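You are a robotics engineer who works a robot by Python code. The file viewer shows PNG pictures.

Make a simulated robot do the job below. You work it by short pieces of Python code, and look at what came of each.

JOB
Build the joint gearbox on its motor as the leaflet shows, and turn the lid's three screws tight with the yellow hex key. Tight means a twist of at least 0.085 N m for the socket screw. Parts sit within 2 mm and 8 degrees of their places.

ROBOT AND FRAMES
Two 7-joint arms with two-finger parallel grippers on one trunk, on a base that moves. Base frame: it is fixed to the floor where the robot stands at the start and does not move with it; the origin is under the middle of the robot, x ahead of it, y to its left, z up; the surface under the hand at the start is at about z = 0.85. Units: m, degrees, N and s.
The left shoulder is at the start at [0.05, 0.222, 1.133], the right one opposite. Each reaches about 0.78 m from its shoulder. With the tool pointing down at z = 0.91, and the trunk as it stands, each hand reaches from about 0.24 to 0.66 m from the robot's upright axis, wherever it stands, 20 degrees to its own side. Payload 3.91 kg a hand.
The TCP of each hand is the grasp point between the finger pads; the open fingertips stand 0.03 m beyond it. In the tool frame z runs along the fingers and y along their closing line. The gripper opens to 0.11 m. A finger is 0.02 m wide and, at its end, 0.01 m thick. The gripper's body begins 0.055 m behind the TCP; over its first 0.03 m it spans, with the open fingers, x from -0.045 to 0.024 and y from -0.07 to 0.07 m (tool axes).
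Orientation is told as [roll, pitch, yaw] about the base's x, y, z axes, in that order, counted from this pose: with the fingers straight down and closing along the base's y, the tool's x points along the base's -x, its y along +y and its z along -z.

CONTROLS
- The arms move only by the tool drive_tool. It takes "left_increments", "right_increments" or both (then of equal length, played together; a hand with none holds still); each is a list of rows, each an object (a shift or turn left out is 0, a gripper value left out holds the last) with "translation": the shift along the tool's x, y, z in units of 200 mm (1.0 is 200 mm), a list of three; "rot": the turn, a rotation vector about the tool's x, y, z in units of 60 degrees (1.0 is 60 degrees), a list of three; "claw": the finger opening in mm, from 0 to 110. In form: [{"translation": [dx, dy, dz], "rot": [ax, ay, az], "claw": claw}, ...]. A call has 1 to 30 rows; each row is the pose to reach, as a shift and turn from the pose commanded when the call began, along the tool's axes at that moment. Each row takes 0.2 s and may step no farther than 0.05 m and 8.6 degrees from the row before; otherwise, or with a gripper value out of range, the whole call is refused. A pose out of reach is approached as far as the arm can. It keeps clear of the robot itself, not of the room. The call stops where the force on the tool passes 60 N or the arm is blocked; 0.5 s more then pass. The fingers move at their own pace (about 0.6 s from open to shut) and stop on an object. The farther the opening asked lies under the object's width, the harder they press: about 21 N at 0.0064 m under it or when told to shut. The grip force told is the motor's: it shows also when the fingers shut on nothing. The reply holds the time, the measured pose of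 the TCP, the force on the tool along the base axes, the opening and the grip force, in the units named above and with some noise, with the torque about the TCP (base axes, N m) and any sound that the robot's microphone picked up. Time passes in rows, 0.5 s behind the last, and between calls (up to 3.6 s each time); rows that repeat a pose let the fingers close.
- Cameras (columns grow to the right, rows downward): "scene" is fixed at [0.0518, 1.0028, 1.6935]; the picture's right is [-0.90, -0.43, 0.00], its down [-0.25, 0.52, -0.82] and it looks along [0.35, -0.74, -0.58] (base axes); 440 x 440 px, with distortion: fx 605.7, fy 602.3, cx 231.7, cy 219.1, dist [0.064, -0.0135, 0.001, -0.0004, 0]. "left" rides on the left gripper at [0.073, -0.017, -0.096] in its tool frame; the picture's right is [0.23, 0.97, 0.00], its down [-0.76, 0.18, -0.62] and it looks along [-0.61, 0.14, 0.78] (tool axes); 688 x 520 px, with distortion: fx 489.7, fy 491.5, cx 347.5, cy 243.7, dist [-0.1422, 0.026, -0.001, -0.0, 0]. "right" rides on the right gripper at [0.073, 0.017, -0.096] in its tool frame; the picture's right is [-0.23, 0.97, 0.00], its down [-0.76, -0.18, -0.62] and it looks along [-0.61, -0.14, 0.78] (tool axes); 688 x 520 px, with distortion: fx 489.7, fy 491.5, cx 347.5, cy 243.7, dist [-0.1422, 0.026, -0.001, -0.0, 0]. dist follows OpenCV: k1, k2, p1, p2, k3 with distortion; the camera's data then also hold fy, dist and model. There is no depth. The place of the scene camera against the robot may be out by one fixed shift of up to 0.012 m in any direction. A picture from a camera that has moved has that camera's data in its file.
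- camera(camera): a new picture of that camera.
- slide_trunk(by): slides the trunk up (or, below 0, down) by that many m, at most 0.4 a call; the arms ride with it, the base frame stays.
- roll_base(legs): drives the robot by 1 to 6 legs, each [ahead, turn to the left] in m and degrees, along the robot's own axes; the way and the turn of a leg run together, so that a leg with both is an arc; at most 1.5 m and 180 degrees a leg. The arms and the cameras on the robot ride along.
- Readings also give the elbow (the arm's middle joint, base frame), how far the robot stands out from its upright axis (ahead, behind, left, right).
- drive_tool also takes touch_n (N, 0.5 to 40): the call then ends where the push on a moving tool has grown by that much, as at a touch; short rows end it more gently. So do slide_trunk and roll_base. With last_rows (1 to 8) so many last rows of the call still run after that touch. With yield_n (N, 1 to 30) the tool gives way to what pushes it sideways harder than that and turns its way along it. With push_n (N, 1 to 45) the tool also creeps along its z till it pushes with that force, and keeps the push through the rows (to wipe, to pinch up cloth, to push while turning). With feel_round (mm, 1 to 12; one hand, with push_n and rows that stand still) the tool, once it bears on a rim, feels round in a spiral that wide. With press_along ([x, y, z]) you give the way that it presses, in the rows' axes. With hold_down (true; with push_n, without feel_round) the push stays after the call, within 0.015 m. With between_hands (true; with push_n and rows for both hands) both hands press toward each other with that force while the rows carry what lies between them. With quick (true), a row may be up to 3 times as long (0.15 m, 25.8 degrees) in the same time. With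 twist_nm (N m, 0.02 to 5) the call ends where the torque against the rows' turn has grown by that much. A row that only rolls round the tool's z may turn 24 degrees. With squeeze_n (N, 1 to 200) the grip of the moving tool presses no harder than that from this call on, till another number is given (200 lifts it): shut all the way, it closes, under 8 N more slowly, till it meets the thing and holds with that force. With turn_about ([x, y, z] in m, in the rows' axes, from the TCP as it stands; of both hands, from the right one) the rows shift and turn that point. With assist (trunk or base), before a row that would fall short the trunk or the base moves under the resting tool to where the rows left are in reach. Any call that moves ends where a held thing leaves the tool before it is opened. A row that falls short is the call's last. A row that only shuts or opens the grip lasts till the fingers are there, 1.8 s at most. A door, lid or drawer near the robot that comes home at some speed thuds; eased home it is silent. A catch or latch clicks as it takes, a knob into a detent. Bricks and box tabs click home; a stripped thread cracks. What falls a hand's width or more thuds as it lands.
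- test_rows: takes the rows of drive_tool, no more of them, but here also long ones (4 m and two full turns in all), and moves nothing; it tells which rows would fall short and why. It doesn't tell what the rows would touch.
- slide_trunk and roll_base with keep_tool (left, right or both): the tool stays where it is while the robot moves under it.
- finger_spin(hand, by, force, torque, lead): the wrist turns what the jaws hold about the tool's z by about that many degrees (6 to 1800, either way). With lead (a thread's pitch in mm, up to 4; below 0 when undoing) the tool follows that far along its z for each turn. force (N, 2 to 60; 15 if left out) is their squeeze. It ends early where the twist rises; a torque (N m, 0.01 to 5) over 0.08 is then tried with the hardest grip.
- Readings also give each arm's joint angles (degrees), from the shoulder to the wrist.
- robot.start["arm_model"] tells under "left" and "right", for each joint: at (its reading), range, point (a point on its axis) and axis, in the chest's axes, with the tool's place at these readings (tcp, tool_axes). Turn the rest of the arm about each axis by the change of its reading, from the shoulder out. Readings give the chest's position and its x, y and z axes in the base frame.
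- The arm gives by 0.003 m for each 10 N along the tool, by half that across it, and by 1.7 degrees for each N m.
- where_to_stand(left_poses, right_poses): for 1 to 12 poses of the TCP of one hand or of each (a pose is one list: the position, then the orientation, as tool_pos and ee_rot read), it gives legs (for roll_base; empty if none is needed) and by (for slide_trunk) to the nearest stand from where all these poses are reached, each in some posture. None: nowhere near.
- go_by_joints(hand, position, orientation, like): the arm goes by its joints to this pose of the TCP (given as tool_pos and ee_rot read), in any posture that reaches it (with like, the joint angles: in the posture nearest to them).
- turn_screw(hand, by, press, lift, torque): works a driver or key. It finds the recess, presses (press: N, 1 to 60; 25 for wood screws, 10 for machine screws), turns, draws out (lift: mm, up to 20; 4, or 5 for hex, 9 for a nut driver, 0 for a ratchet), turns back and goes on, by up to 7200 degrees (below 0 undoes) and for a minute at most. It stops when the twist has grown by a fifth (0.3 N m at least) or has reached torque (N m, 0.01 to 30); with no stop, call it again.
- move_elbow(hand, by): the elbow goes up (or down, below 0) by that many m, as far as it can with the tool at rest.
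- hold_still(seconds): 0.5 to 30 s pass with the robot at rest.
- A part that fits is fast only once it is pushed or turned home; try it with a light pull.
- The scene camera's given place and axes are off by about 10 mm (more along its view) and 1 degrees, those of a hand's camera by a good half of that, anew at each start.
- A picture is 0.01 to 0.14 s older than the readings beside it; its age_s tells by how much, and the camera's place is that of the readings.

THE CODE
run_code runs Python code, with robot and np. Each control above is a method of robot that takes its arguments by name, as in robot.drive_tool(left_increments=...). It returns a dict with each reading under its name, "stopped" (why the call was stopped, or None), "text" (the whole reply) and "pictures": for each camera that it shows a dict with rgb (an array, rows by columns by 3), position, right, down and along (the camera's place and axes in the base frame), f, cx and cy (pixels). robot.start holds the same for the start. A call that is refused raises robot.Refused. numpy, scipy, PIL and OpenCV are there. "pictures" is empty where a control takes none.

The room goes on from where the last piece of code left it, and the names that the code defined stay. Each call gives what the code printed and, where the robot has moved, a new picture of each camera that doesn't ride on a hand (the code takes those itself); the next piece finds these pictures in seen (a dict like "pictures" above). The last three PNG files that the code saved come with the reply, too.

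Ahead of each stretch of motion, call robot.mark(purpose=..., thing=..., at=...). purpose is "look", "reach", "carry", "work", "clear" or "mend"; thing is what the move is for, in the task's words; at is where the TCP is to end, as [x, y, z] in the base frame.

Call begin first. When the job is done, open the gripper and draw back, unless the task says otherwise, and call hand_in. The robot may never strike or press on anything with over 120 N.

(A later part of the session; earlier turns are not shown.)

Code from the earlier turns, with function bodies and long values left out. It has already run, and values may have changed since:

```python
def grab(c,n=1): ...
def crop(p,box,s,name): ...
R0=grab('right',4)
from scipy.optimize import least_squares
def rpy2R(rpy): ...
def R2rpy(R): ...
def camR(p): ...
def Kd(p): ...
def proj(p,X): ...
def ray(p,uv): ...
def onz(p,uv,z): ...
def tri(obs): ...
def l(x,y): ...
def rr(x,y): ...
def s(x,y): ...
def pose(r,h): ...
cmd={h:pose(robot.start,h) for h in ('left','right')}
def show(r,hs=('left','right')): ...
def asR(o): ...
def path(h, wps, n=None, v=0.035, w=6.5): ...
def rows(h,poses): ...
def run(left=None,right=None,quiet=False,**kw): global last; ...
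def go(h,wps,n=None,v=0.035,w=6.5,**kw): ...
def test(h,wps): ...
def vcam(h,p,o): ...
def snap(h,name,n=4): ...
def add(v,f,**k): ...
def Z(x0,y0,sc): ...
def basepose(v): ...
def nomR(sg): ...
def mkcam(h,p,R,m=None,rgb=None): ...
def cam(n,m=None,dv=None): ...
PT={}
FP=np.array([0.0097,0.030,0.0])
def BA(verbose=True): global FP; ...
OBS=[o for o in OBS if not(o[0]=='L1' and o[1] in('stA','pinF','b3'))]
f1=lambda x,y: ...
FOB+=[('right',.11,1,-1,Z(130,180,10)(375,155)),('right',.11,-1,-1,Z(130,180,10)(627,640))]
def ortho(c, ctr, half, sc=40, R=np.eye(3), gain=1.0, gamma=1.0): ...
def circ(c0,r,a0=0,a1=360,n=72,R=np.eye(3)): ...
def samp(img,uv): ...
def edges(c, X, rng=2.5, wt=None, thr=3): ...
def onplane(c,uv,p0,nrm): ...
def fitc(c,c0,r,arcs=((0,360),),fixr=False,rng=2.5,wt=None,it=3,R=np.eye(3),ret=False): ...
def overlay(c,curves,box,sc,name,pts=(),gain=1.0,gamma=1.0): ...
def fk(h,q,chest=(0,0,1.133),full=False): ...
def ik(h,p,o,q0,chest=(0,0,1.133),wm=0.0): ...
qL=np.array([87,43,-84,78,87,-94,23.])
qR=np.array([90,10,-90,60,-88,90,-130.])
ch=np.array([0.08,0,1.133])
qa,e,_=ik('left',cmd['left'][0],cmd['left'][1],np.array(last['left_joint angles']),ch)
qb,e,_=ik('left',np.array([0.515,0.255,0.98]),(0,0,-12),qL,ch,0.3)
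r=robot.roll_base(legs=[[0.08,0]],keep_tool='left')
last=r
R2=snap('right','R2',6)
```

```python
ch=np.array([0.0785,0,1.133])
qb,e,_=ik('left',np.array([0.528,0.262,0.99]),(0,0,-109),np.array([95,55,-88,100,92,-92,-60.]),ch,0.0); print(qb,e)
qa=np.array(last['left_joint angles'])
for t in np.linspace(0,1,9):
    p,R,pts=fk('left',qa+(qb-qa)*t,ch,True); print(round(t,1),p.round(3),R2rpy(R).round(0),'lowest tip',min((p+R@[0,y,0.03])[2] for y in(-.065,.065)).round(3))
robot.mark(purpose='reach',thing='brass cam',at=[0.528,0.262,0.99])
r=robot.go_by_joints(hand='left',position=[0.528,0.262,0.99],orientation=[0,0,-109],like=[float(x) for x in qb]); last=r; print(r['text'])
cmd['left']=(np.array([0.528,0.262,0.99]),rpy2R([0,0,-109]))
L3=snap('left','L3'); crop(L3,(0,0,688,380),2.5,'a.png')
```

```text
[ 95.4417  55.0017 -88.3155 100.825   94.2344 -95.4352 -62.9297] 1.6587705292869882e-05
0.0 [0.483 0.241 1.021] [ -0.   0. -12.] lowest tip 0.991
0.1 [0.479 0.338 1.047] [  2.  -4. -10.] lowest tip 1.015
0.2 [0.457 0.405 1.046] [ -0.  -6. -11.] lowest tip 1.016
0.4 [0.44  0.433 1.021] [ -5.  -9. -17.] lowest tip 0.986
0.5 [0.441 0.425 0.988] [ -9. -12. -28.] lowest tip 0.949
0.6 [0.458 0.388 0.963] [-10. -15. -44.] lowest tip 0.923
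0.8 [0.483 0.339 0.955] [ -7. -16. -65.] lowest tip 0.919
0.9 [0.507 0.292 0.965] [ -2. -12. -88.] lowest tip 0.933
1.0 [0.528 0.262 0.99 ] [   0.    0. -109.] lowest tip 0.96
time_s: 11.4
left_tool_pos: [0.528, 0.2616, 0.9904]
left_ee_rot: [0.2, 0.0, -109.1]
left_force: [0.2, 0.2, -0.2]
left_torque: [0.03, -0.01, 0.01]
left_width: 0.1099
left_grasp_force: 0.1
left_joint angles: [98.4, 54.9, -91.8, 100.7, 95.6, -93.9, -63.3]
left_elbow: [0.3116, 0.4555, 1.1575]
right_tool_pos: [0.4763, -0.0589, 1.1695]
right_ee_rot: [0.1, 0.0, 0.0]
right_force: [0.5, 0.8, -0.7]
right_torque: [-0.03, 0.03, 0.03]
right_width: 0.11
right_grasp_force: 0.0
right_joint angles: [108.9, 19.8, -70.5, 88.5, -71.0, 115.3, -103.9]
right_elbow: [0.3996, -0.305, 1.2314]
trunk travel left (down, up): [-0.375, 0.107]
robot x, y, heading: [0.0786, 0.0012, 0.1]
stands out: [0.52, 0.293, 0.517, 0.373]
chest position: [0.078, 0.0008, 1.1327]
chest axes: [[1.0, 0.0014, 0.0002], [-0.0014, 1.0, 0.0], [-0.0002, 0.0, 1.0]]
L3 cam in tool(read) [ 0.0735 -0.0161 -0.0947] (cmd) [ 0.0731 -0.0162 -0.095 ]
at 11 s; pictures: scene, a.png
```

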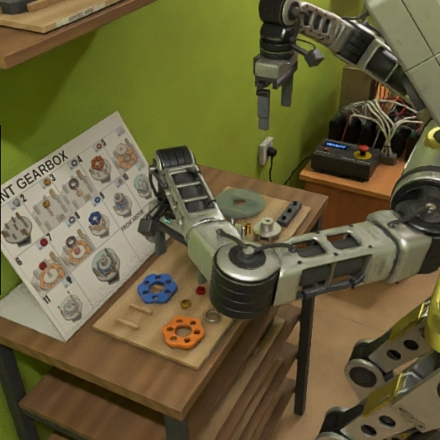

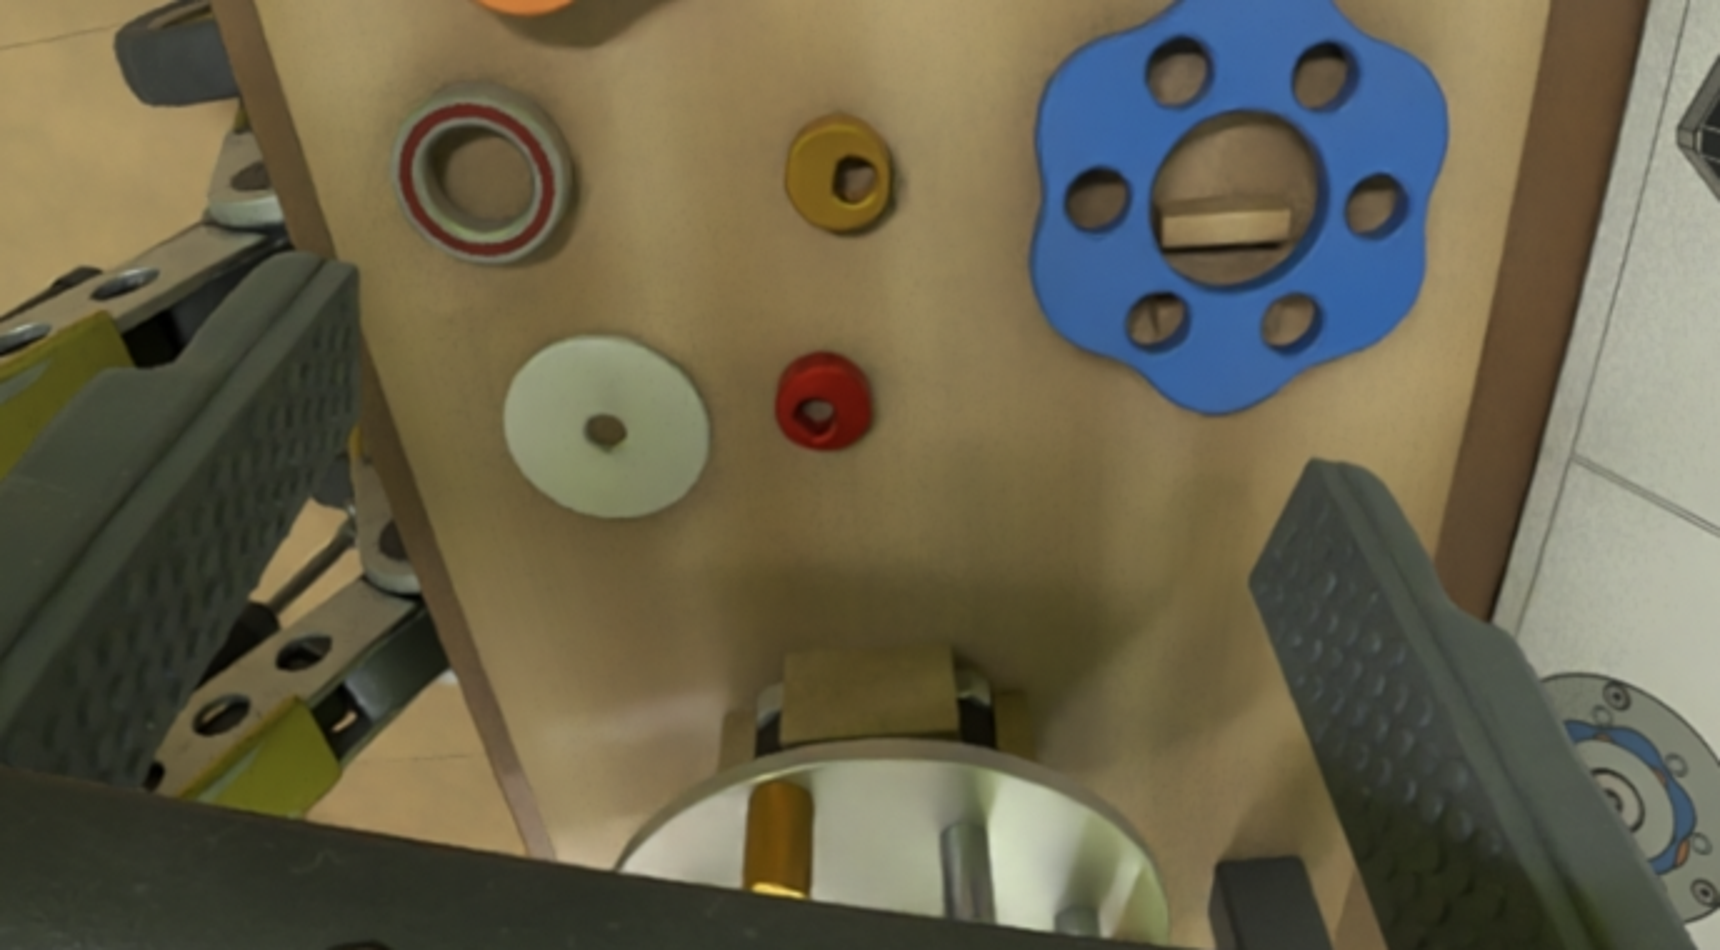

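```python
add('L3',Z(0,0,2.5),b0=(1098,201),b1=(1179,72),b2=(1326,75),b3=(1376,205),b4=(1291,324),b5=(1158,321),bc=(1239,201),white=(606,431),brg1=(477,180))
add('L0',Z(60,110,3.5),brg1=(767,206)); add('S0',Z(110,170,6),brg1=(618,866))
OBS=[o for o in OBS if o[1] not in('brassH','redH')]
add('R2',Z(200,0,3),lidc=(406,381),stC=(1173,337),lfBR=(792,558),lh0=(539,240),lh1=(212,349),lh2=(466,541),brg2=(630,291),cornerRF=(218,605),pinF=(1391,160),shaft=(1249,107))
add('R0',rr,lh0=(532,487),lh1=(234,577),lh2=(459,736),brg2=(610,525),cornerRF=(229,780))
BA()
for n in PT: print(n,PT[n])
c=cam('L3')
ortho(c,[0.522,0.236,0.867],0.04,16).save('a.png')
```

```text
L0 rms 0.22 [] dv [0.6 0.  0.6] [-0.01 -0.04  0.04]
L1 rms 0.99 [('lfBR', [-0.1, -3.1])] dv [ 0.   0.  -0.3] [ 0.02  0.15 -0.05]
L2 rms 0.19 [] dv [-0.2 -0.  -0.1] [ 0.   -0.05  0.03]
L3 rms 0.08 [] dv [ 0.   0.1 -0. ] [ 0.01 -0.01  0.01]
R0 rms 0.22 [] dv [ 0.1 -0.1 -0.2] [-0.02 -0.04 -0.  ]
R2 rms 0.22 [] dv [-0.4 -0.   0.2] [-0.    0.02  0.06]
S0 rms 0.26 [('stC', [0.5, -0.9])] dv  
  fing left 0.11 -1 -1 [-0.1 -0.3]
  fing left 0.11 1 -1 [0.3 0. ]
  fing left 0.11 -1 1 [-0.1  0.2]
  fing left 0.11 1 1 [-0.   0.1]
  fing right 0.11 1 1 [0.1 0.1]
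  fing right 0.11 -1 1 [-0.2  0.2]
  fing right 0.11 1 -1 [-0.2 -0.2]
  fing right 0.11 -1 -1 [ 0.4 -0.1]
left [-2.3  3.   2.7] [-0.43  0.18  0.17] sd [0.8 0.5 1. ] [0.15 0.18 0.11]
right [ 2.3 -1.6  3.7] [-0.06 -0.44 -0.24] sd [0.9 0.8 1.1] [0.24 0.22 0.17]
scene [ 2.8  4.6 -5.3] [ 0.32 -0.53  0.14] sd [5.1 6.  7.4] [0.31 0.32 0.18]
FP [0.0097 0.0299 0.0005]
b0 [0.5725 0.2535 0.8723]
b1 [0.5873 0.2737 0.8681]
b2 [0.613  0.2716 0.869 ]
b3 [0.6234 0.2485 0.8724]
b4 [0.6085 0.2277 0.8757]
b5 [0.5833 0.2302 0.8749]
bc [0.598  0.2509 0.8718]
brassH [0.533  0.2599 0.8623]
cornerF [0.6576 0.3844 0.8589]
cornerN [0.4308 0.3887 0.8598]
hubH [ 0.4715 -0.0161  0.9037]
lfBL [0.6815 0.4303 0.8539]
lfBR [0.6746 0.0121 0.8587]
lidc [ 0.5776 -0.0935  0.8775]
o0 [0.4643 0.3291 0.8759]
o1 [0.4705 0.3541 0.8756]
o2 [0.4951 0.3613 0.8758]
o3 [0.5133 0.3431 0.8761]
o4 [0.5071 0.3184 0.876 ]
o5 [0.4827 0.3114 0.8755]
oc [0.4885 0.336  0.8759]
pinF [0.5383 0.146  0.9452]
pinN [0.4775 0.1186 0.9459]
redH [0.5173 0.2122 0.8656]
stA [0.5044 0.1607 0.9462]
stB [0.4809 0.0683 0.9467]
white [0.4723 0.2116 0.862 ]
stC [0.5719 0.0948 0.9468]
brg1 [0.4624 0.2686 0.8676]
brg2 [ 0.5687 -0.0271  0.8689]
cornerRF [ 0.6502 -0.1756  0.8582]
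lh0 [ 0.546  -0.0488  0.8761]
lh1 [ 0.5554 -0.1439  0.8777]
lh2 [ 0.6327 -0.0881  0.8783]
shaft [0.5174 0.1064 0.9539]
at 11 s; pictures: a.png
```

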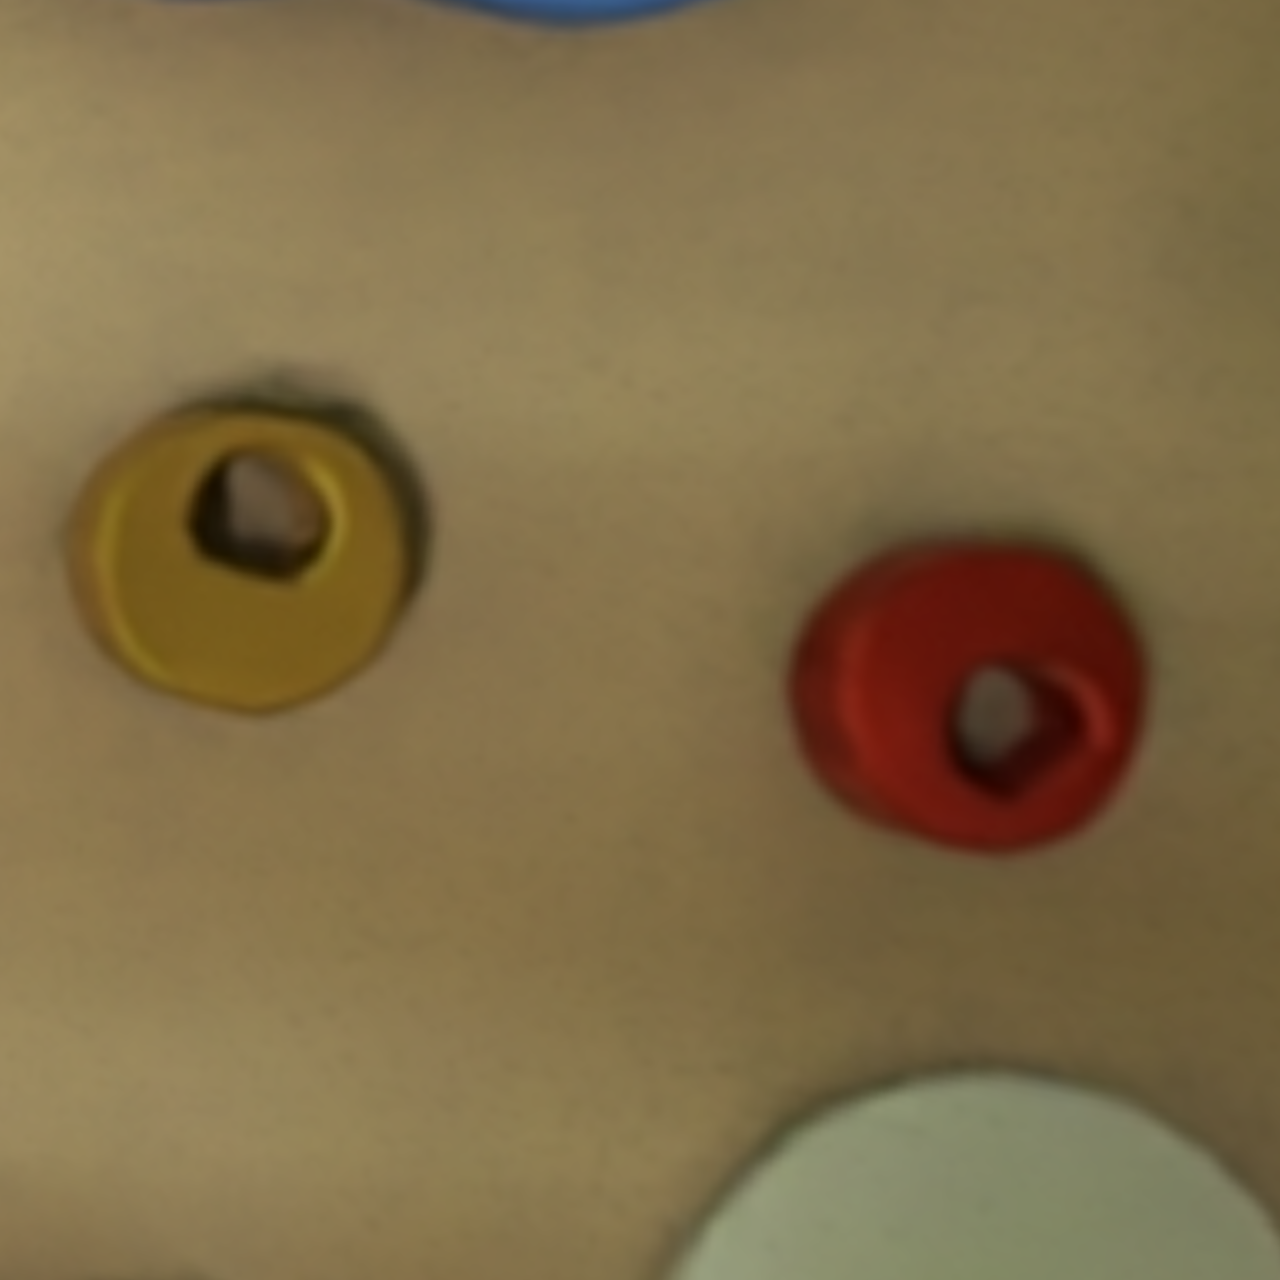

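```python
OBS=[o for o in OBS if not(o[0]=='L1' and o[1]=='lfBR')]
G=np.array([0.5271,0.260,0.8912])
robot.mark(purpose='reach',thing='brass cam',at=G.tolist())
r=go('left',[(G+[0,0,0.03],(0,0,-107),32),(G,(0,0,-107),30)],v=0.022)
L4=snap('left','L4'); crop(L4,(200,60,480,260),5,'a.png')
```

```text
t 13.0 stopped: None
  left [0.5271, 0.2608, 0.8926] [0.1, -0.1, -107.0] F [-1.2, -0.7, 1.4] T [0.02, 0.03, 0.01] w 0.031 g 0.4 q [87.8, 54.5, -96.6, 100.8, 87.1, -81.9, -60.6]
L4 cam in tool(read) [ 0.0733 -0.0159 -0.0943] (cmd) [ 0.0743 -0.0163 -0.0955]
at 13 s; pictures: scene, a.png
```

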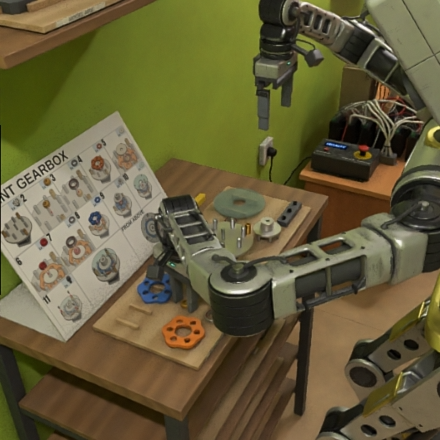

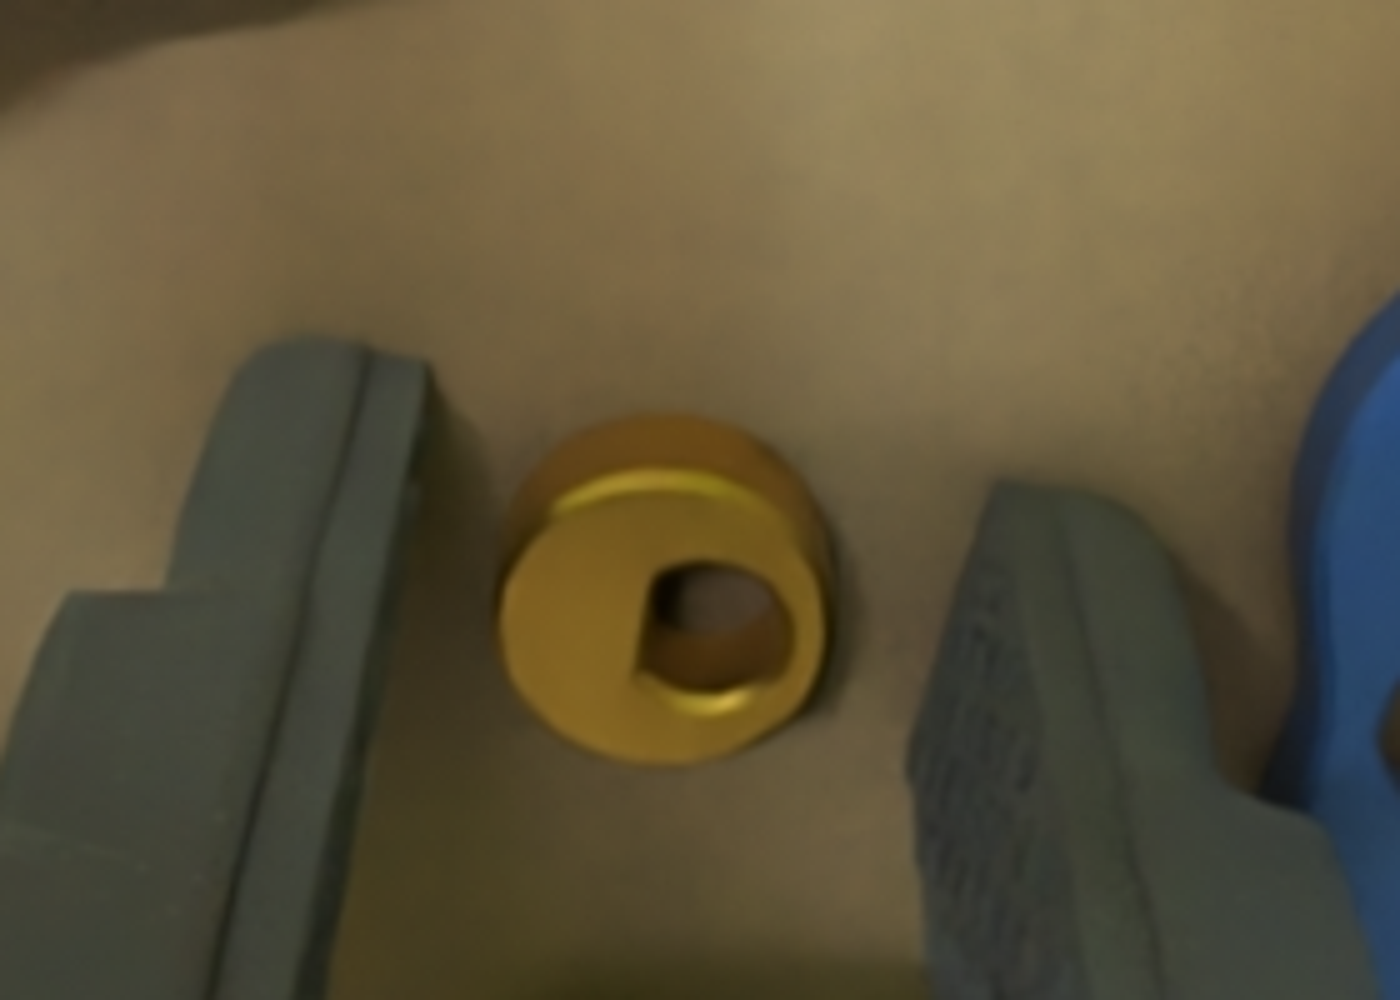

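```python
z=Z(200,60,5)
FOB+=[('left',.031,1,-1,z(430,362)),('left',.031,1,1,z(997,481)),('left',.031,-1,1,z(906,766))]
c0=mkcam('left',np.zeros(3),np.eye(3))
for h,w,sx,sy,uv in FOB[-3:]: print(proj(c0,[sx*FP[0],sy*(w/2+FP[2]),FP[1]])[0]-uv)
c=cam('L4'); print(c['tool'][0])
for n in ('L2','L3','L4'):
    c=cam(n); a=np.degrees(np.arctan2(*(np.array([0.527,0.26])-c['position'][:2])[::-1]))
    t=fitc(c,[0.5271,0.26,0.8665],0.0096,[(a-80,a+80)],wt=(0.3,0.2,-1)); b=fitc(c,[0.5271,0.26,0.8603],0.0096,[(a+105,a+255)],wt=(0.3,0.2,-1)); print(n,t,b)
ortho(cam('L4'),[0.5271,0.26,0.867],0.015,40).save('a.png')
```

```text
[1.1052 0.1898]
[-0.472  -0.7401]
[-0.3077 -2.6613]
[0.5274 0.2606 0.8915]
L2 (array([0.5274, 0.2605, 0.8665]), np.float64(0.009596433760352867), 0.218, 38) (array([0.5276, 0.26  , 0.8603]), np.float64(0.010181021346289572), 0.187, 34)
L3 (array([0.5273, 0.2596, 0.8665]), np.float64(0.009816677823698529), 0.219, 32) (array([0.527 , 0.2604, 0.8603]), np.float64(0.009527379177676083), 0.149, 37)
L4 (array([0.5263, 0.2597, 0.8665]), np.float64(0.00979893395379917), 0.101, 40) (array([0.5264, 0.2601, 0.8603]), np.float64(0.009699475872987872), 0.068, 37)
at 13 s; pictures: a.png
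```

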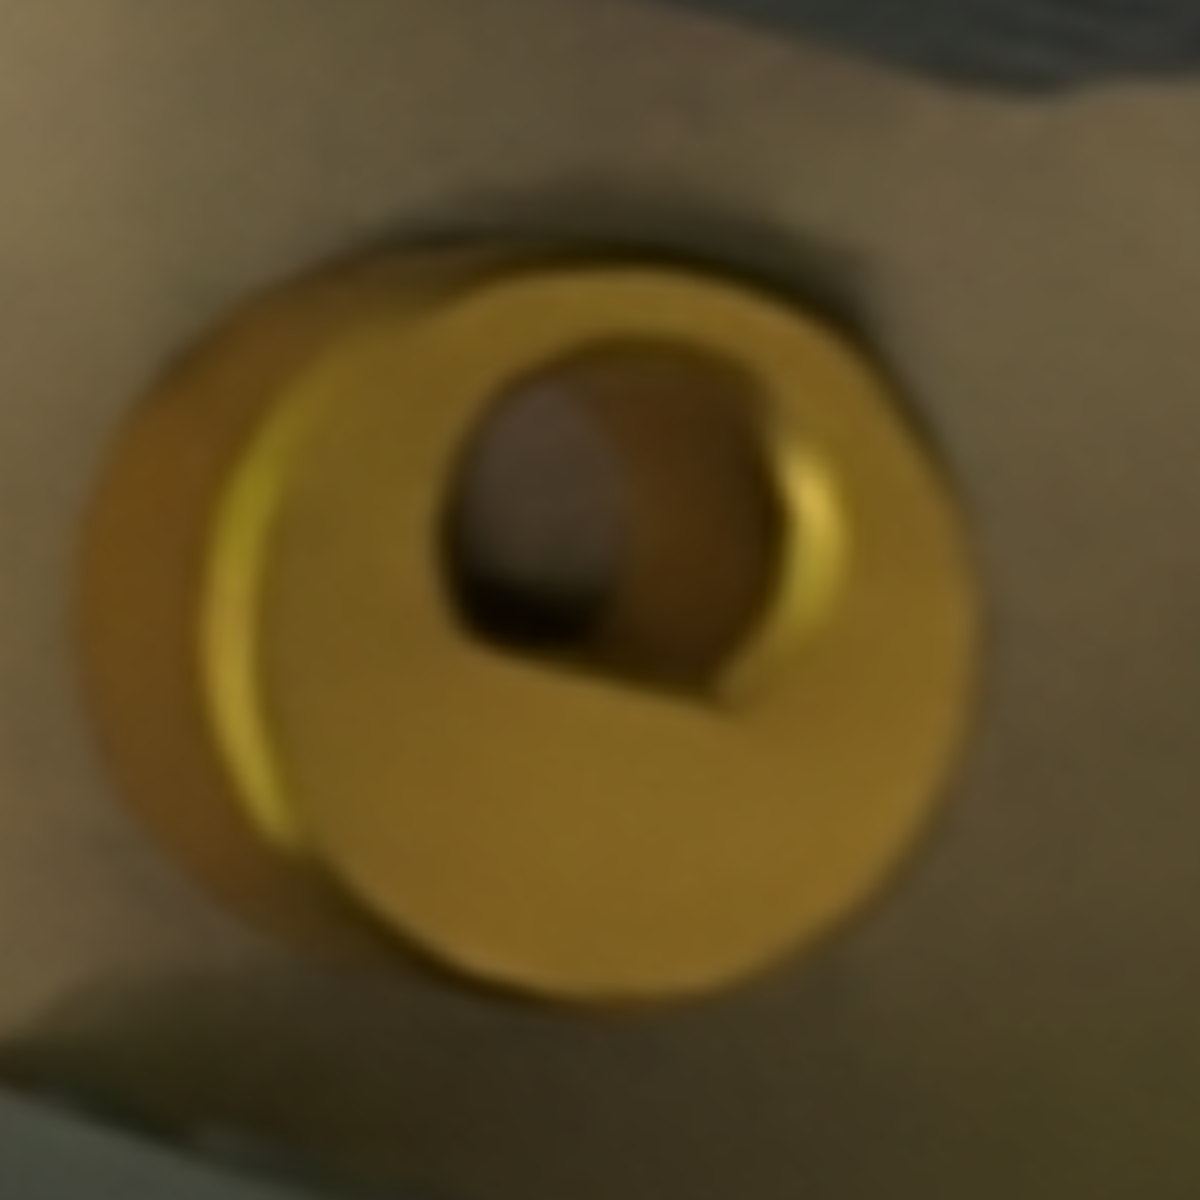

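```python
FOB=FOB[:-1]
def grip(h,w,n=1,**kw): return run(**{h:[(cmd[h][0],cmd[h][1],w)]*n},**kw)
r=grip('left',0)
H=np.array([0.519,0.1045,1.013])
robot.mark(purpose='carry',thing='brass cam',at=H.tolist())
r=go('left',[(G+[0,0,0.05],(0,0,-100)),((0.524,0.20,1.01),(0,0,-55)),(H,(0,0,-3))],w=7.5)
L5=snap('left','L5',6); crop(L5,(120,0,560,330),3.5,'a.png'); crop(L5,(270,90,400,230),9,'b.png')
```

```text
t 13.6 stopped: None
  left [0.5269, 0.2609, 0.8926] [0.0, -0.1, -107.0] F [-0.3, 0.7, 0.0] T [0.03, 0.0, 0.01] w 0.018 g 20.3 q [87.8, 54.5, -96.6, 100.8, 87.1, -82.0, -60.6]
t 17.7 stopped: None
  left [0.5187, 0.1049, 1.0157] [-0.1, 0.0, -3.0] F [1.0, -0.1, -0.3] T [-0.01, 0.04, -0.01] w 0.018 g 21.0 q [102.7, 31.4, -92.9, 98.0, 101.3, -92.1, 63.5]
L5 cam in tool(read) [ 0.0726 -0.0176 -0.0939] (cmd) [ 0.0729 -0.017  -0.0966]
at 18 s; pictures: scene, a.png, b.png
```

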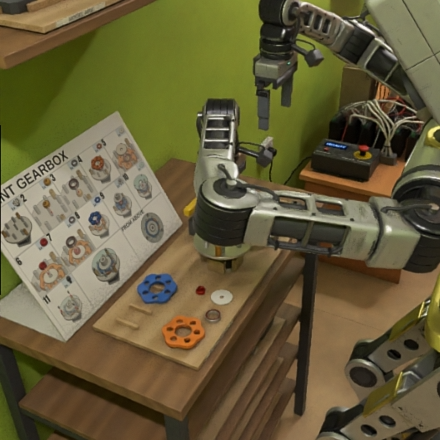

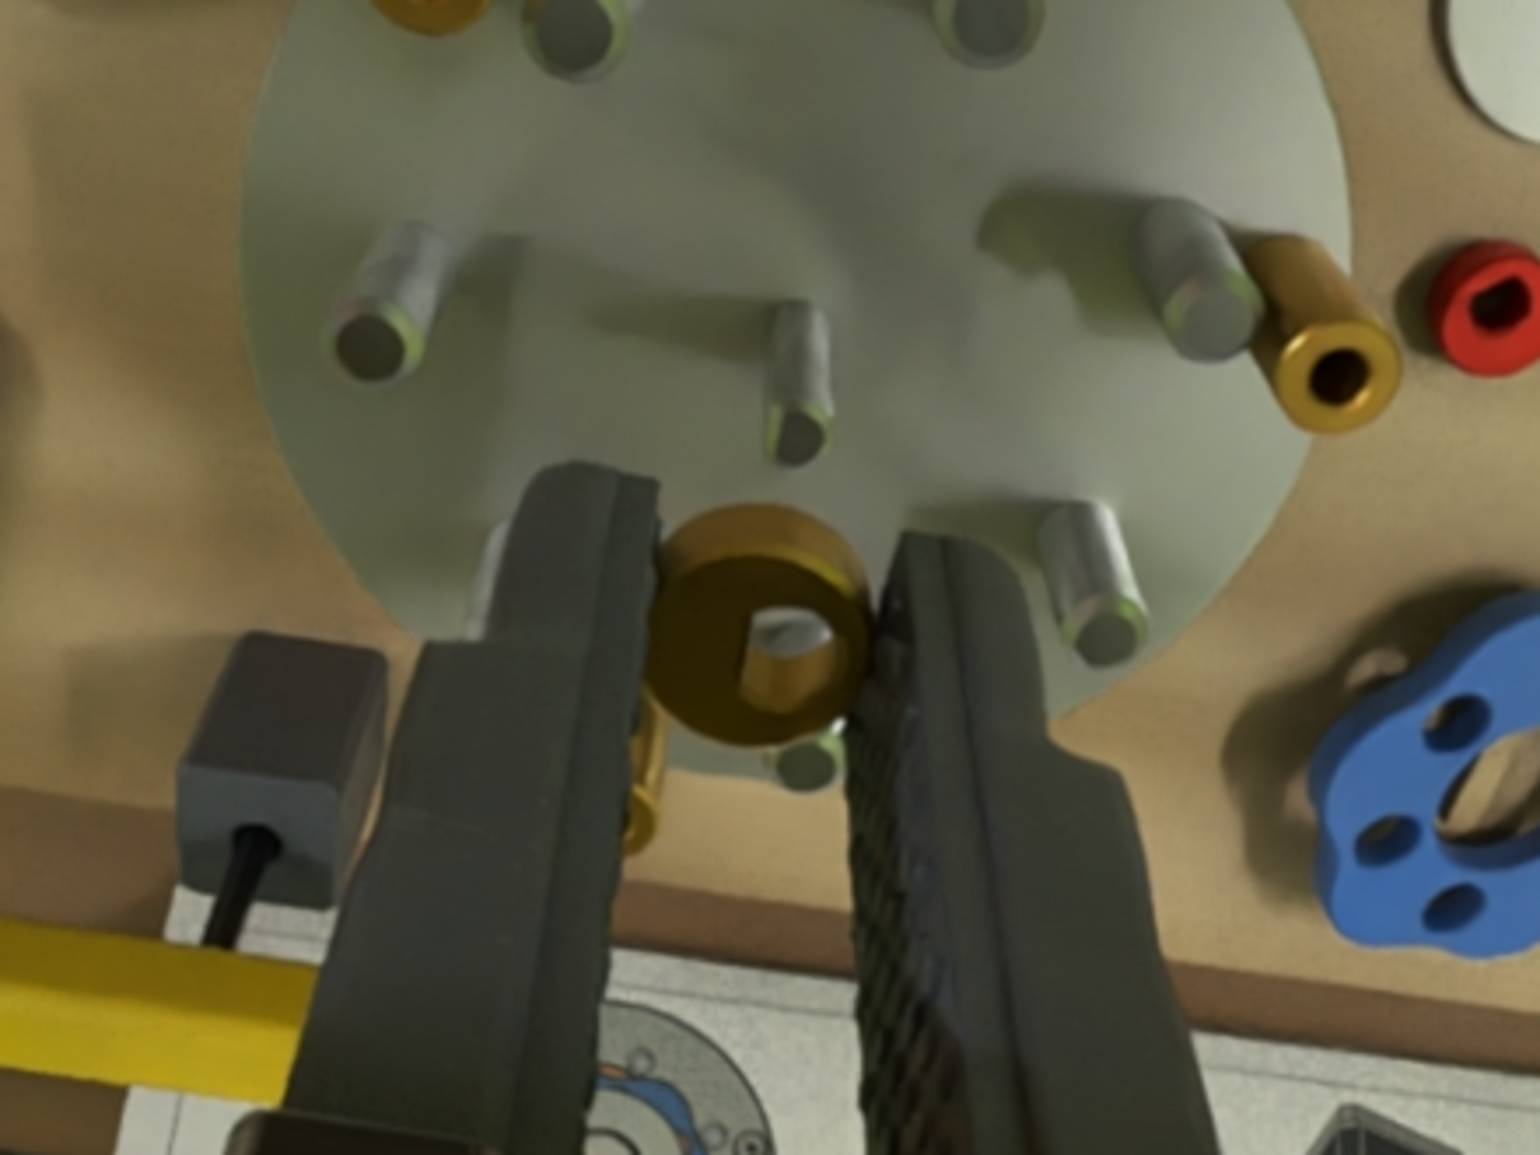

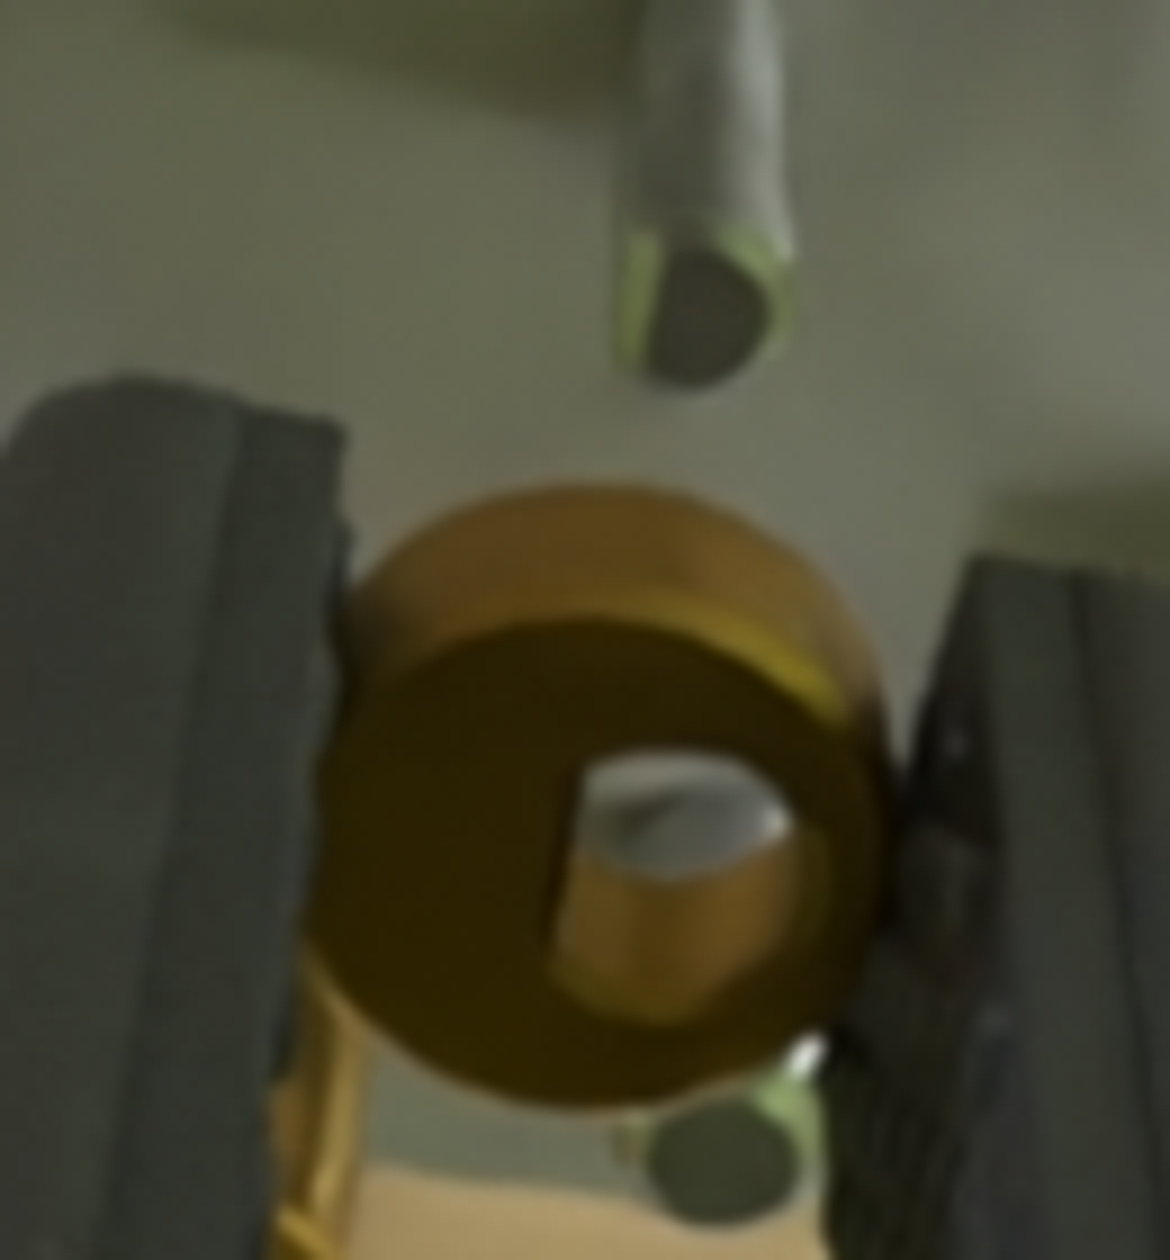

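```python
add('L5',Z(120,0,3.5),p5=(370,348),p4=(575,32),pinN=(990,17),p2=(1217,322),pinF=(1105,640),stA=(1338,377),b5=(1458,724),b4=(1388,840),b3=(1454,907),keyH=(255,845))
add('L5',Z(270,90,9),p0=(723,1162),shaft=(696,316))
add('R2',Z(560,0,10),p0=(627,915),p6=(128,898)); add('R2',Z(200,0,3),p5=(1050,133),keyH=(909,470))
add('R0',Z(480,20,6),p4=(572,494),p2=(1088,525)); add('R0',rr,keyH=(862,688))
OBS=[o for o in OBS if not(o[1]=='shaft' and o[0][0]=='R')]
add('R2',Z(560,0,10),shaft=(573,368)); add('R0',Z(570,100,12),shaft=(484,511))
BA()
for n in ('p0','pinF','p2','pinN','p4','p5','stA','stB','stC','shaft','keyH'): print(n,PT[n])
names=['p0','pinF','p2','pinN','p4','p5']; X=np.array([PT[n] for n in names])
so=least_squares(lambda x:(np.c_[x[0]+x[2]*np.cos(x[3]+np.arange(6)*2*np.pi/7),x[1]+x[2]*np.sin(x[3]+np.arange(6)*2*np.pi/7)]-X[:,:2]).ravel()*1e3,[.519,.107,.043,.25])
print(so.x[:3],np.degrees(so.x[3]),so.fun.round(2))
c=cam('L5'); print(c['tool'][0],R2rpy(c['tool'][1]))
ortho(c,PT['shaft'],0.008,60,gain=1.5).save('a.png')
pt,Rt=c['tool']; ortho(c,pt+Rt@[0,0,0.0245],0.012,45,gamma=0.6).save('b.png')
```

```text
L0 rms 0.23 [] dv [0.3 0.1 0.2] [ 0.02 -0.    0.05]
L1 rms 0.1 [] dv [-0.2  0.1 -0.5] [ 0.03  0.08 -0.01]
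L2 rms 0.2 [] dv [-0.3  0.1  0.1] [ 0.02 -0.04  0.05]
L3 rms 0.1 [] dv [-0.1 -0.1  0.1] [-0.01 -0.02 -0.04]
L5 rms 0.23 [] dv [ 0.2 -0.  -0.1] [-0.08 -0.03 -0.02]
R0 rms 0.29 [('pinF', [-0.2, 1.0])] dv [ 0.2 -0.   0. ] [ 0.01 -0.03 -0.04]
R2 rms 0.33 [('pinF', [1.3, 0.4])] dv [-0.1 -0.2  0.1] [ 0.    0.01 -0.  ]
S0 rms 0.26 [] dv  
  fing left 0.11 -1 -1 [-0.2 -0.4]
  fing left 0.11 1 -1 [0.1 0.2]
  fing left 0.11 -1 1 [-0.1  0.1]
  fing left 0.11 1 1 [-0.1  0.2]
  fing right 0.11 1 1 [-0.  -0.3]
  fing right 0.11 -1 1 [-0.1 -0.1]
  fing right 0.11 1 -1 [-0.2  0.1]
  fing right 0.11 -1 -1 [0.5 0.1]
  fing left 0.031 1 -1 [0.2 0.2]
  fing left 0.031 1 1 [ 0.  -0.5]
left [-1.5  3.1  2.2] [-0.4  -0.02  0.2 ] sd [0.5 0.4 0.7] [0.13 0.14 0.1 ]
right [ 2.1 -1.   2.8] [ 0.04 -0.22 -0.06] sd [0.5 0.5 0.7] [0.15 0.17 0.11]
scene [ 2.6  3.8 -4.1] [ 0.4  -0.63  0.05] sd [4.9 5.7 6.7] [0.29 0.31 0.18]
FP [0.0097 0.0297 0.0007]
p0 [0.5599 0.116  0.9482]
pinF [0.5387 0.1458 0.9456]
p2 [0.5019 0.1473 0.9443]
pinN [0.4775 0.1181 0.9459]
p4 [0.4852 0.0816 0.9455]
p5 [0.518  0.0647 0.9466]
stA [0.5043 0.1605 0.9466]
stB [0.4804 0.0679 0.9472]
stC [0.5722 0.0942 0.9469]
shaft [0.519  0.1076 0.9509]
keyH [0.6231 0.0401 0.9005]
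[0.519  0.1077 0.0427] 11.402955595334342 [ 0.97  0.13 -0.17 -0.14 -0.42 -0.72  0.07  0.14 -0.29  0.28 -0.15  0.31]
[0.5191 0.1044 1.0139] [-0.1957 -0.0238 -3.0552]
at 18 s; pictures: a.png, b.png
```

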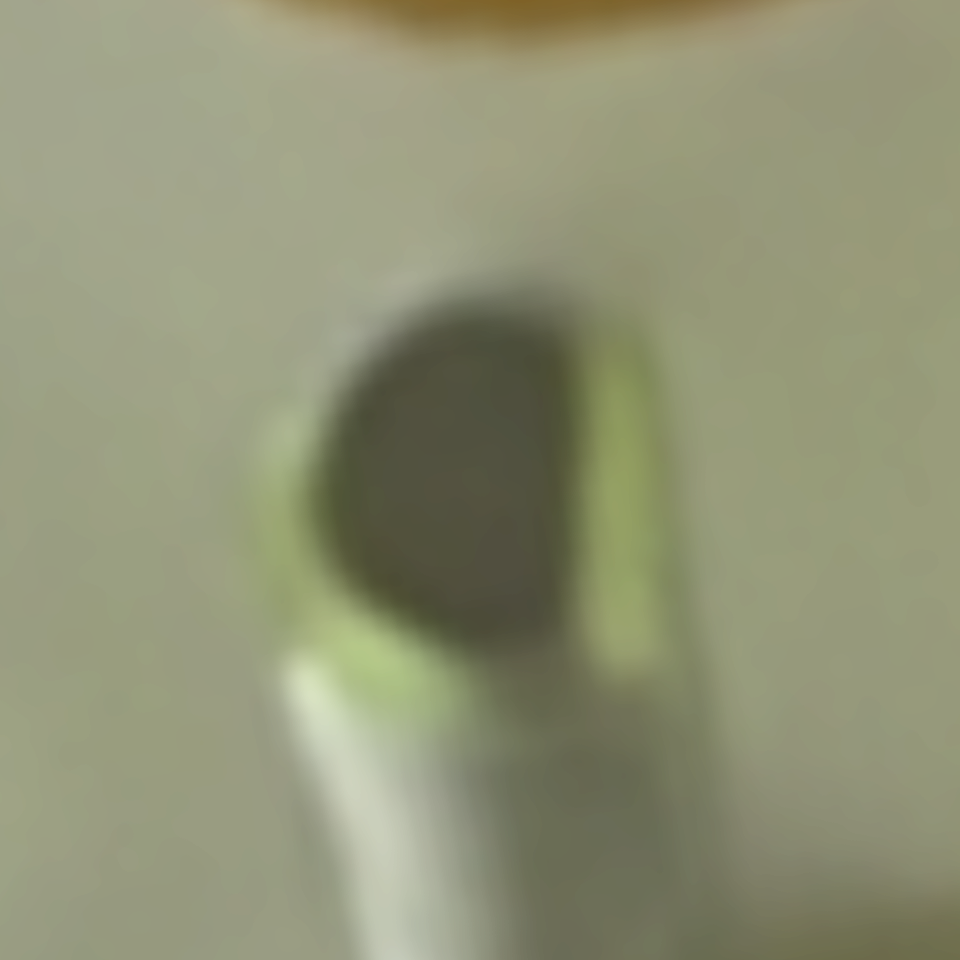

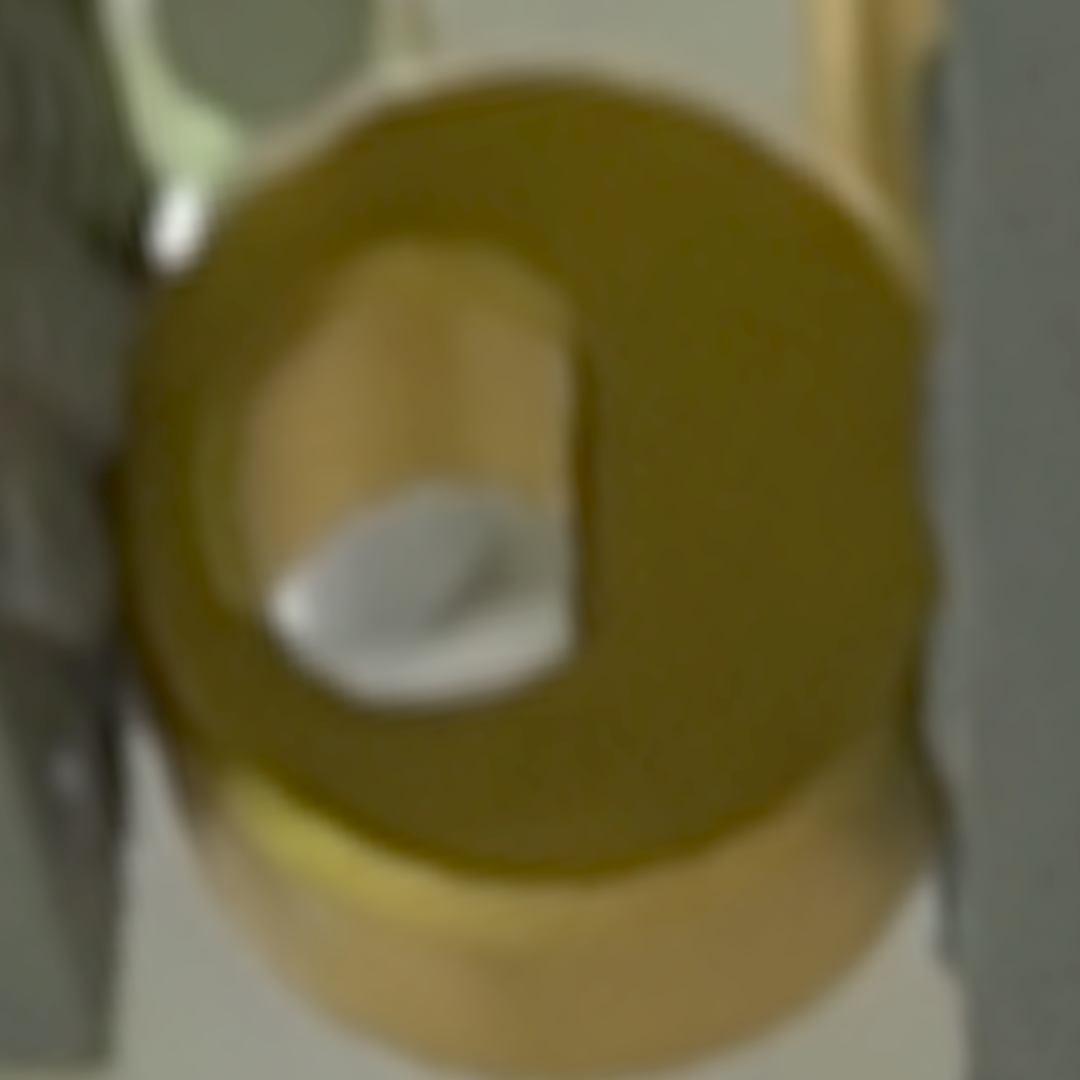

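```python
MC=np.array([0.519,0.1076])
for zz in (0.918,0.921,0.924):
    print(zz,fitc(cam('L5'),[*MC,zz],0.0625,[(50,125),(235,305)],rng=6),fitc(cam('R2'),[*MC,zz],0.0625,[(-80,-30),(10,60)],rng=4),fitc(cam('R1'),[*MC,zz],0.0625,[(130,200),(240,280)],rng=4))
c=cam('L5'); pt,Rt=c['tool']
for zt in (0.0235,0.0245,0.0255):
    t=fitc(c,pt+Rt@[-0.0013,0,zt],0.0088,[(-40,20),(140,220)],rng=3)
    print(zt,Rt.T@(t[0]-pt),t[1:])
for zt in (0.0295,0.0305,0.0315):
    t=fitc(c,pt+Rt@[-0.0013,0,zt],0.0098,[(115,240)],rng=4)
    print(zt,Rt.T@(t[0]-pt),t[1:])
c=cam('L4'); pt4,Rt4=c['tool']
for n in ('L2','L3','L4'):
    c=cam(n); a=np.degrees(np.arctan2(*(np.array([0.527,0.26])-c['position'][:2])[::-1]))
    t=fitc(c,[0.5271,0.26,0.866],0.0098,[(a-80,a+80)],wt=(0.3,0.2,-1),fixr=True); print(n,t,Rt4.T@(t[0]-pt4))
```

```text
0.918 (array([0.5208, 0.108 , 0.918 ]), np.float64(0.06400806043718006), 0.158, 27) (array([0.5205, 0.1084, 0.918 ]), np.float64(0.06328578541212311), 0.35, 17) (array([0.5207, 0.109 , 0.918 ]), np.float64(0.06279419457025208), 0.259, 25)
0.921 (array([0.5196, 0.1078, 0.921 ]), np.float64(0.06299386129960956), 0.152, 27) (array([0.5183, 0.1085, 0.921 ]), np.float64(0.06437107613969274), 0.412, 21) (array([0.519 , 0.1077, 0.921 ]), np.float64(0.062258487822077754), 0.189, 25)
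0.924 (array([0.5184, 0.1076, 0.924 ]), np.float64(0.06198526486392914), 0.153, 27) (array([0.5174, 0.107 , 0.924 ]), np.float64(0.06366343643385361), 0.441, 22) (array([0.5173, 0.1064, 0.924 ]), np.float64(0.06166515087805671), 0.267, 25)
0.0235 [-0.0007 -0.0001  0.0235] (np.float64(0.00899299262583829), 0.041, 35)
0.0245 [-0.0013  0.      0.0245] (np.float64(0.009071031836172628), 0.041, 35)
0.0255 [-0.0019  0.0001  0.0255] (np.float64(0.009145904577333407), 0.041, 35)
0.0295 [ 0.0002 -0.0001  0.0295] (np.float64(0.009550626175393585), 0.036, 31)
0.0305 [-0.0004  0.      0.0305] (np.float64(0.009621730447804141), 0.038, 31)
0.0315 [-0.001   0.0001  0.0315] (np.float64(0.00971477844056456), 0.038, 31)
L2 (array([0.5278, 0.2606, 0.866 ]), 0.0098, 0.198, 37) [0.0001 0.0004 0.0255]
L3 (array([0.527 , 0.2588, 0.866 ]), 0.0098, 0.206, 31) [-0.0018  0.0001  0.0255]
L4 (array([0.5263, 0.2592, 0.866 ]), 0.0098, 0.108, 40) [-0.0017 -0.0007  0.0255]
at 18 s; pictures: none, as the robot has not moved
```

```python
T=cmd['left'][0]+[-0.0014,0.0007,0]
robot.mark(purpose='carry',thing='brass cam',at=[T[0],T[1],0.952])
o=(0,0,-3)
def line(h,pts,o,c=None): return [(np.array(p,float),asR(o),c) for p in pts]
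r=run(left=line('left',[(T[0],T[1],z) for z in (1.0,0.99,0.985,0.981,0.977,0.973,0.968,0.963,0.958,0.954,0.951,0.949)],o),touch_n=7)
print(r['text'][:200])
L6=snap('left','L6',4); crop(L6,(120,0,560,330),3,'a.png')
```

```text
t 20.1 stopped: stopped in row 7 (left hand): the force on the tool changed by as much as was asked; the commanded pose now lies on the row's line, as far along as the tool got
  left [0.5172, 0.106, 0.9804] [-0.1, -0.3, -3.1] F [-0.4, -0.5, 0.0] T [0.0, 0.01, 0.03] w 0.018 g 21.1 q [98.9, 32.0, -94.4, 99.8, 97.3, -88.8, 64.2]
time_s: 20.1
left_tool_pos: [0.5172, 0.106, 0.9804]
left_ee_rot: [-0.1, -0.3, -3.1]
left_force: [-0.4, -0.5, 0.0]
left_torque: [0.0, 0.01, 0.03]
left_width: 0.018
left_grasp_force: 21.1
left_joint ang
L6 cam in tool(read) [ 0.0715 -0.0184 -0.0946] (cmd) [ 0.0715 -0.0184 -0.0946]
at 20 s; pictures: scene, a.png
```

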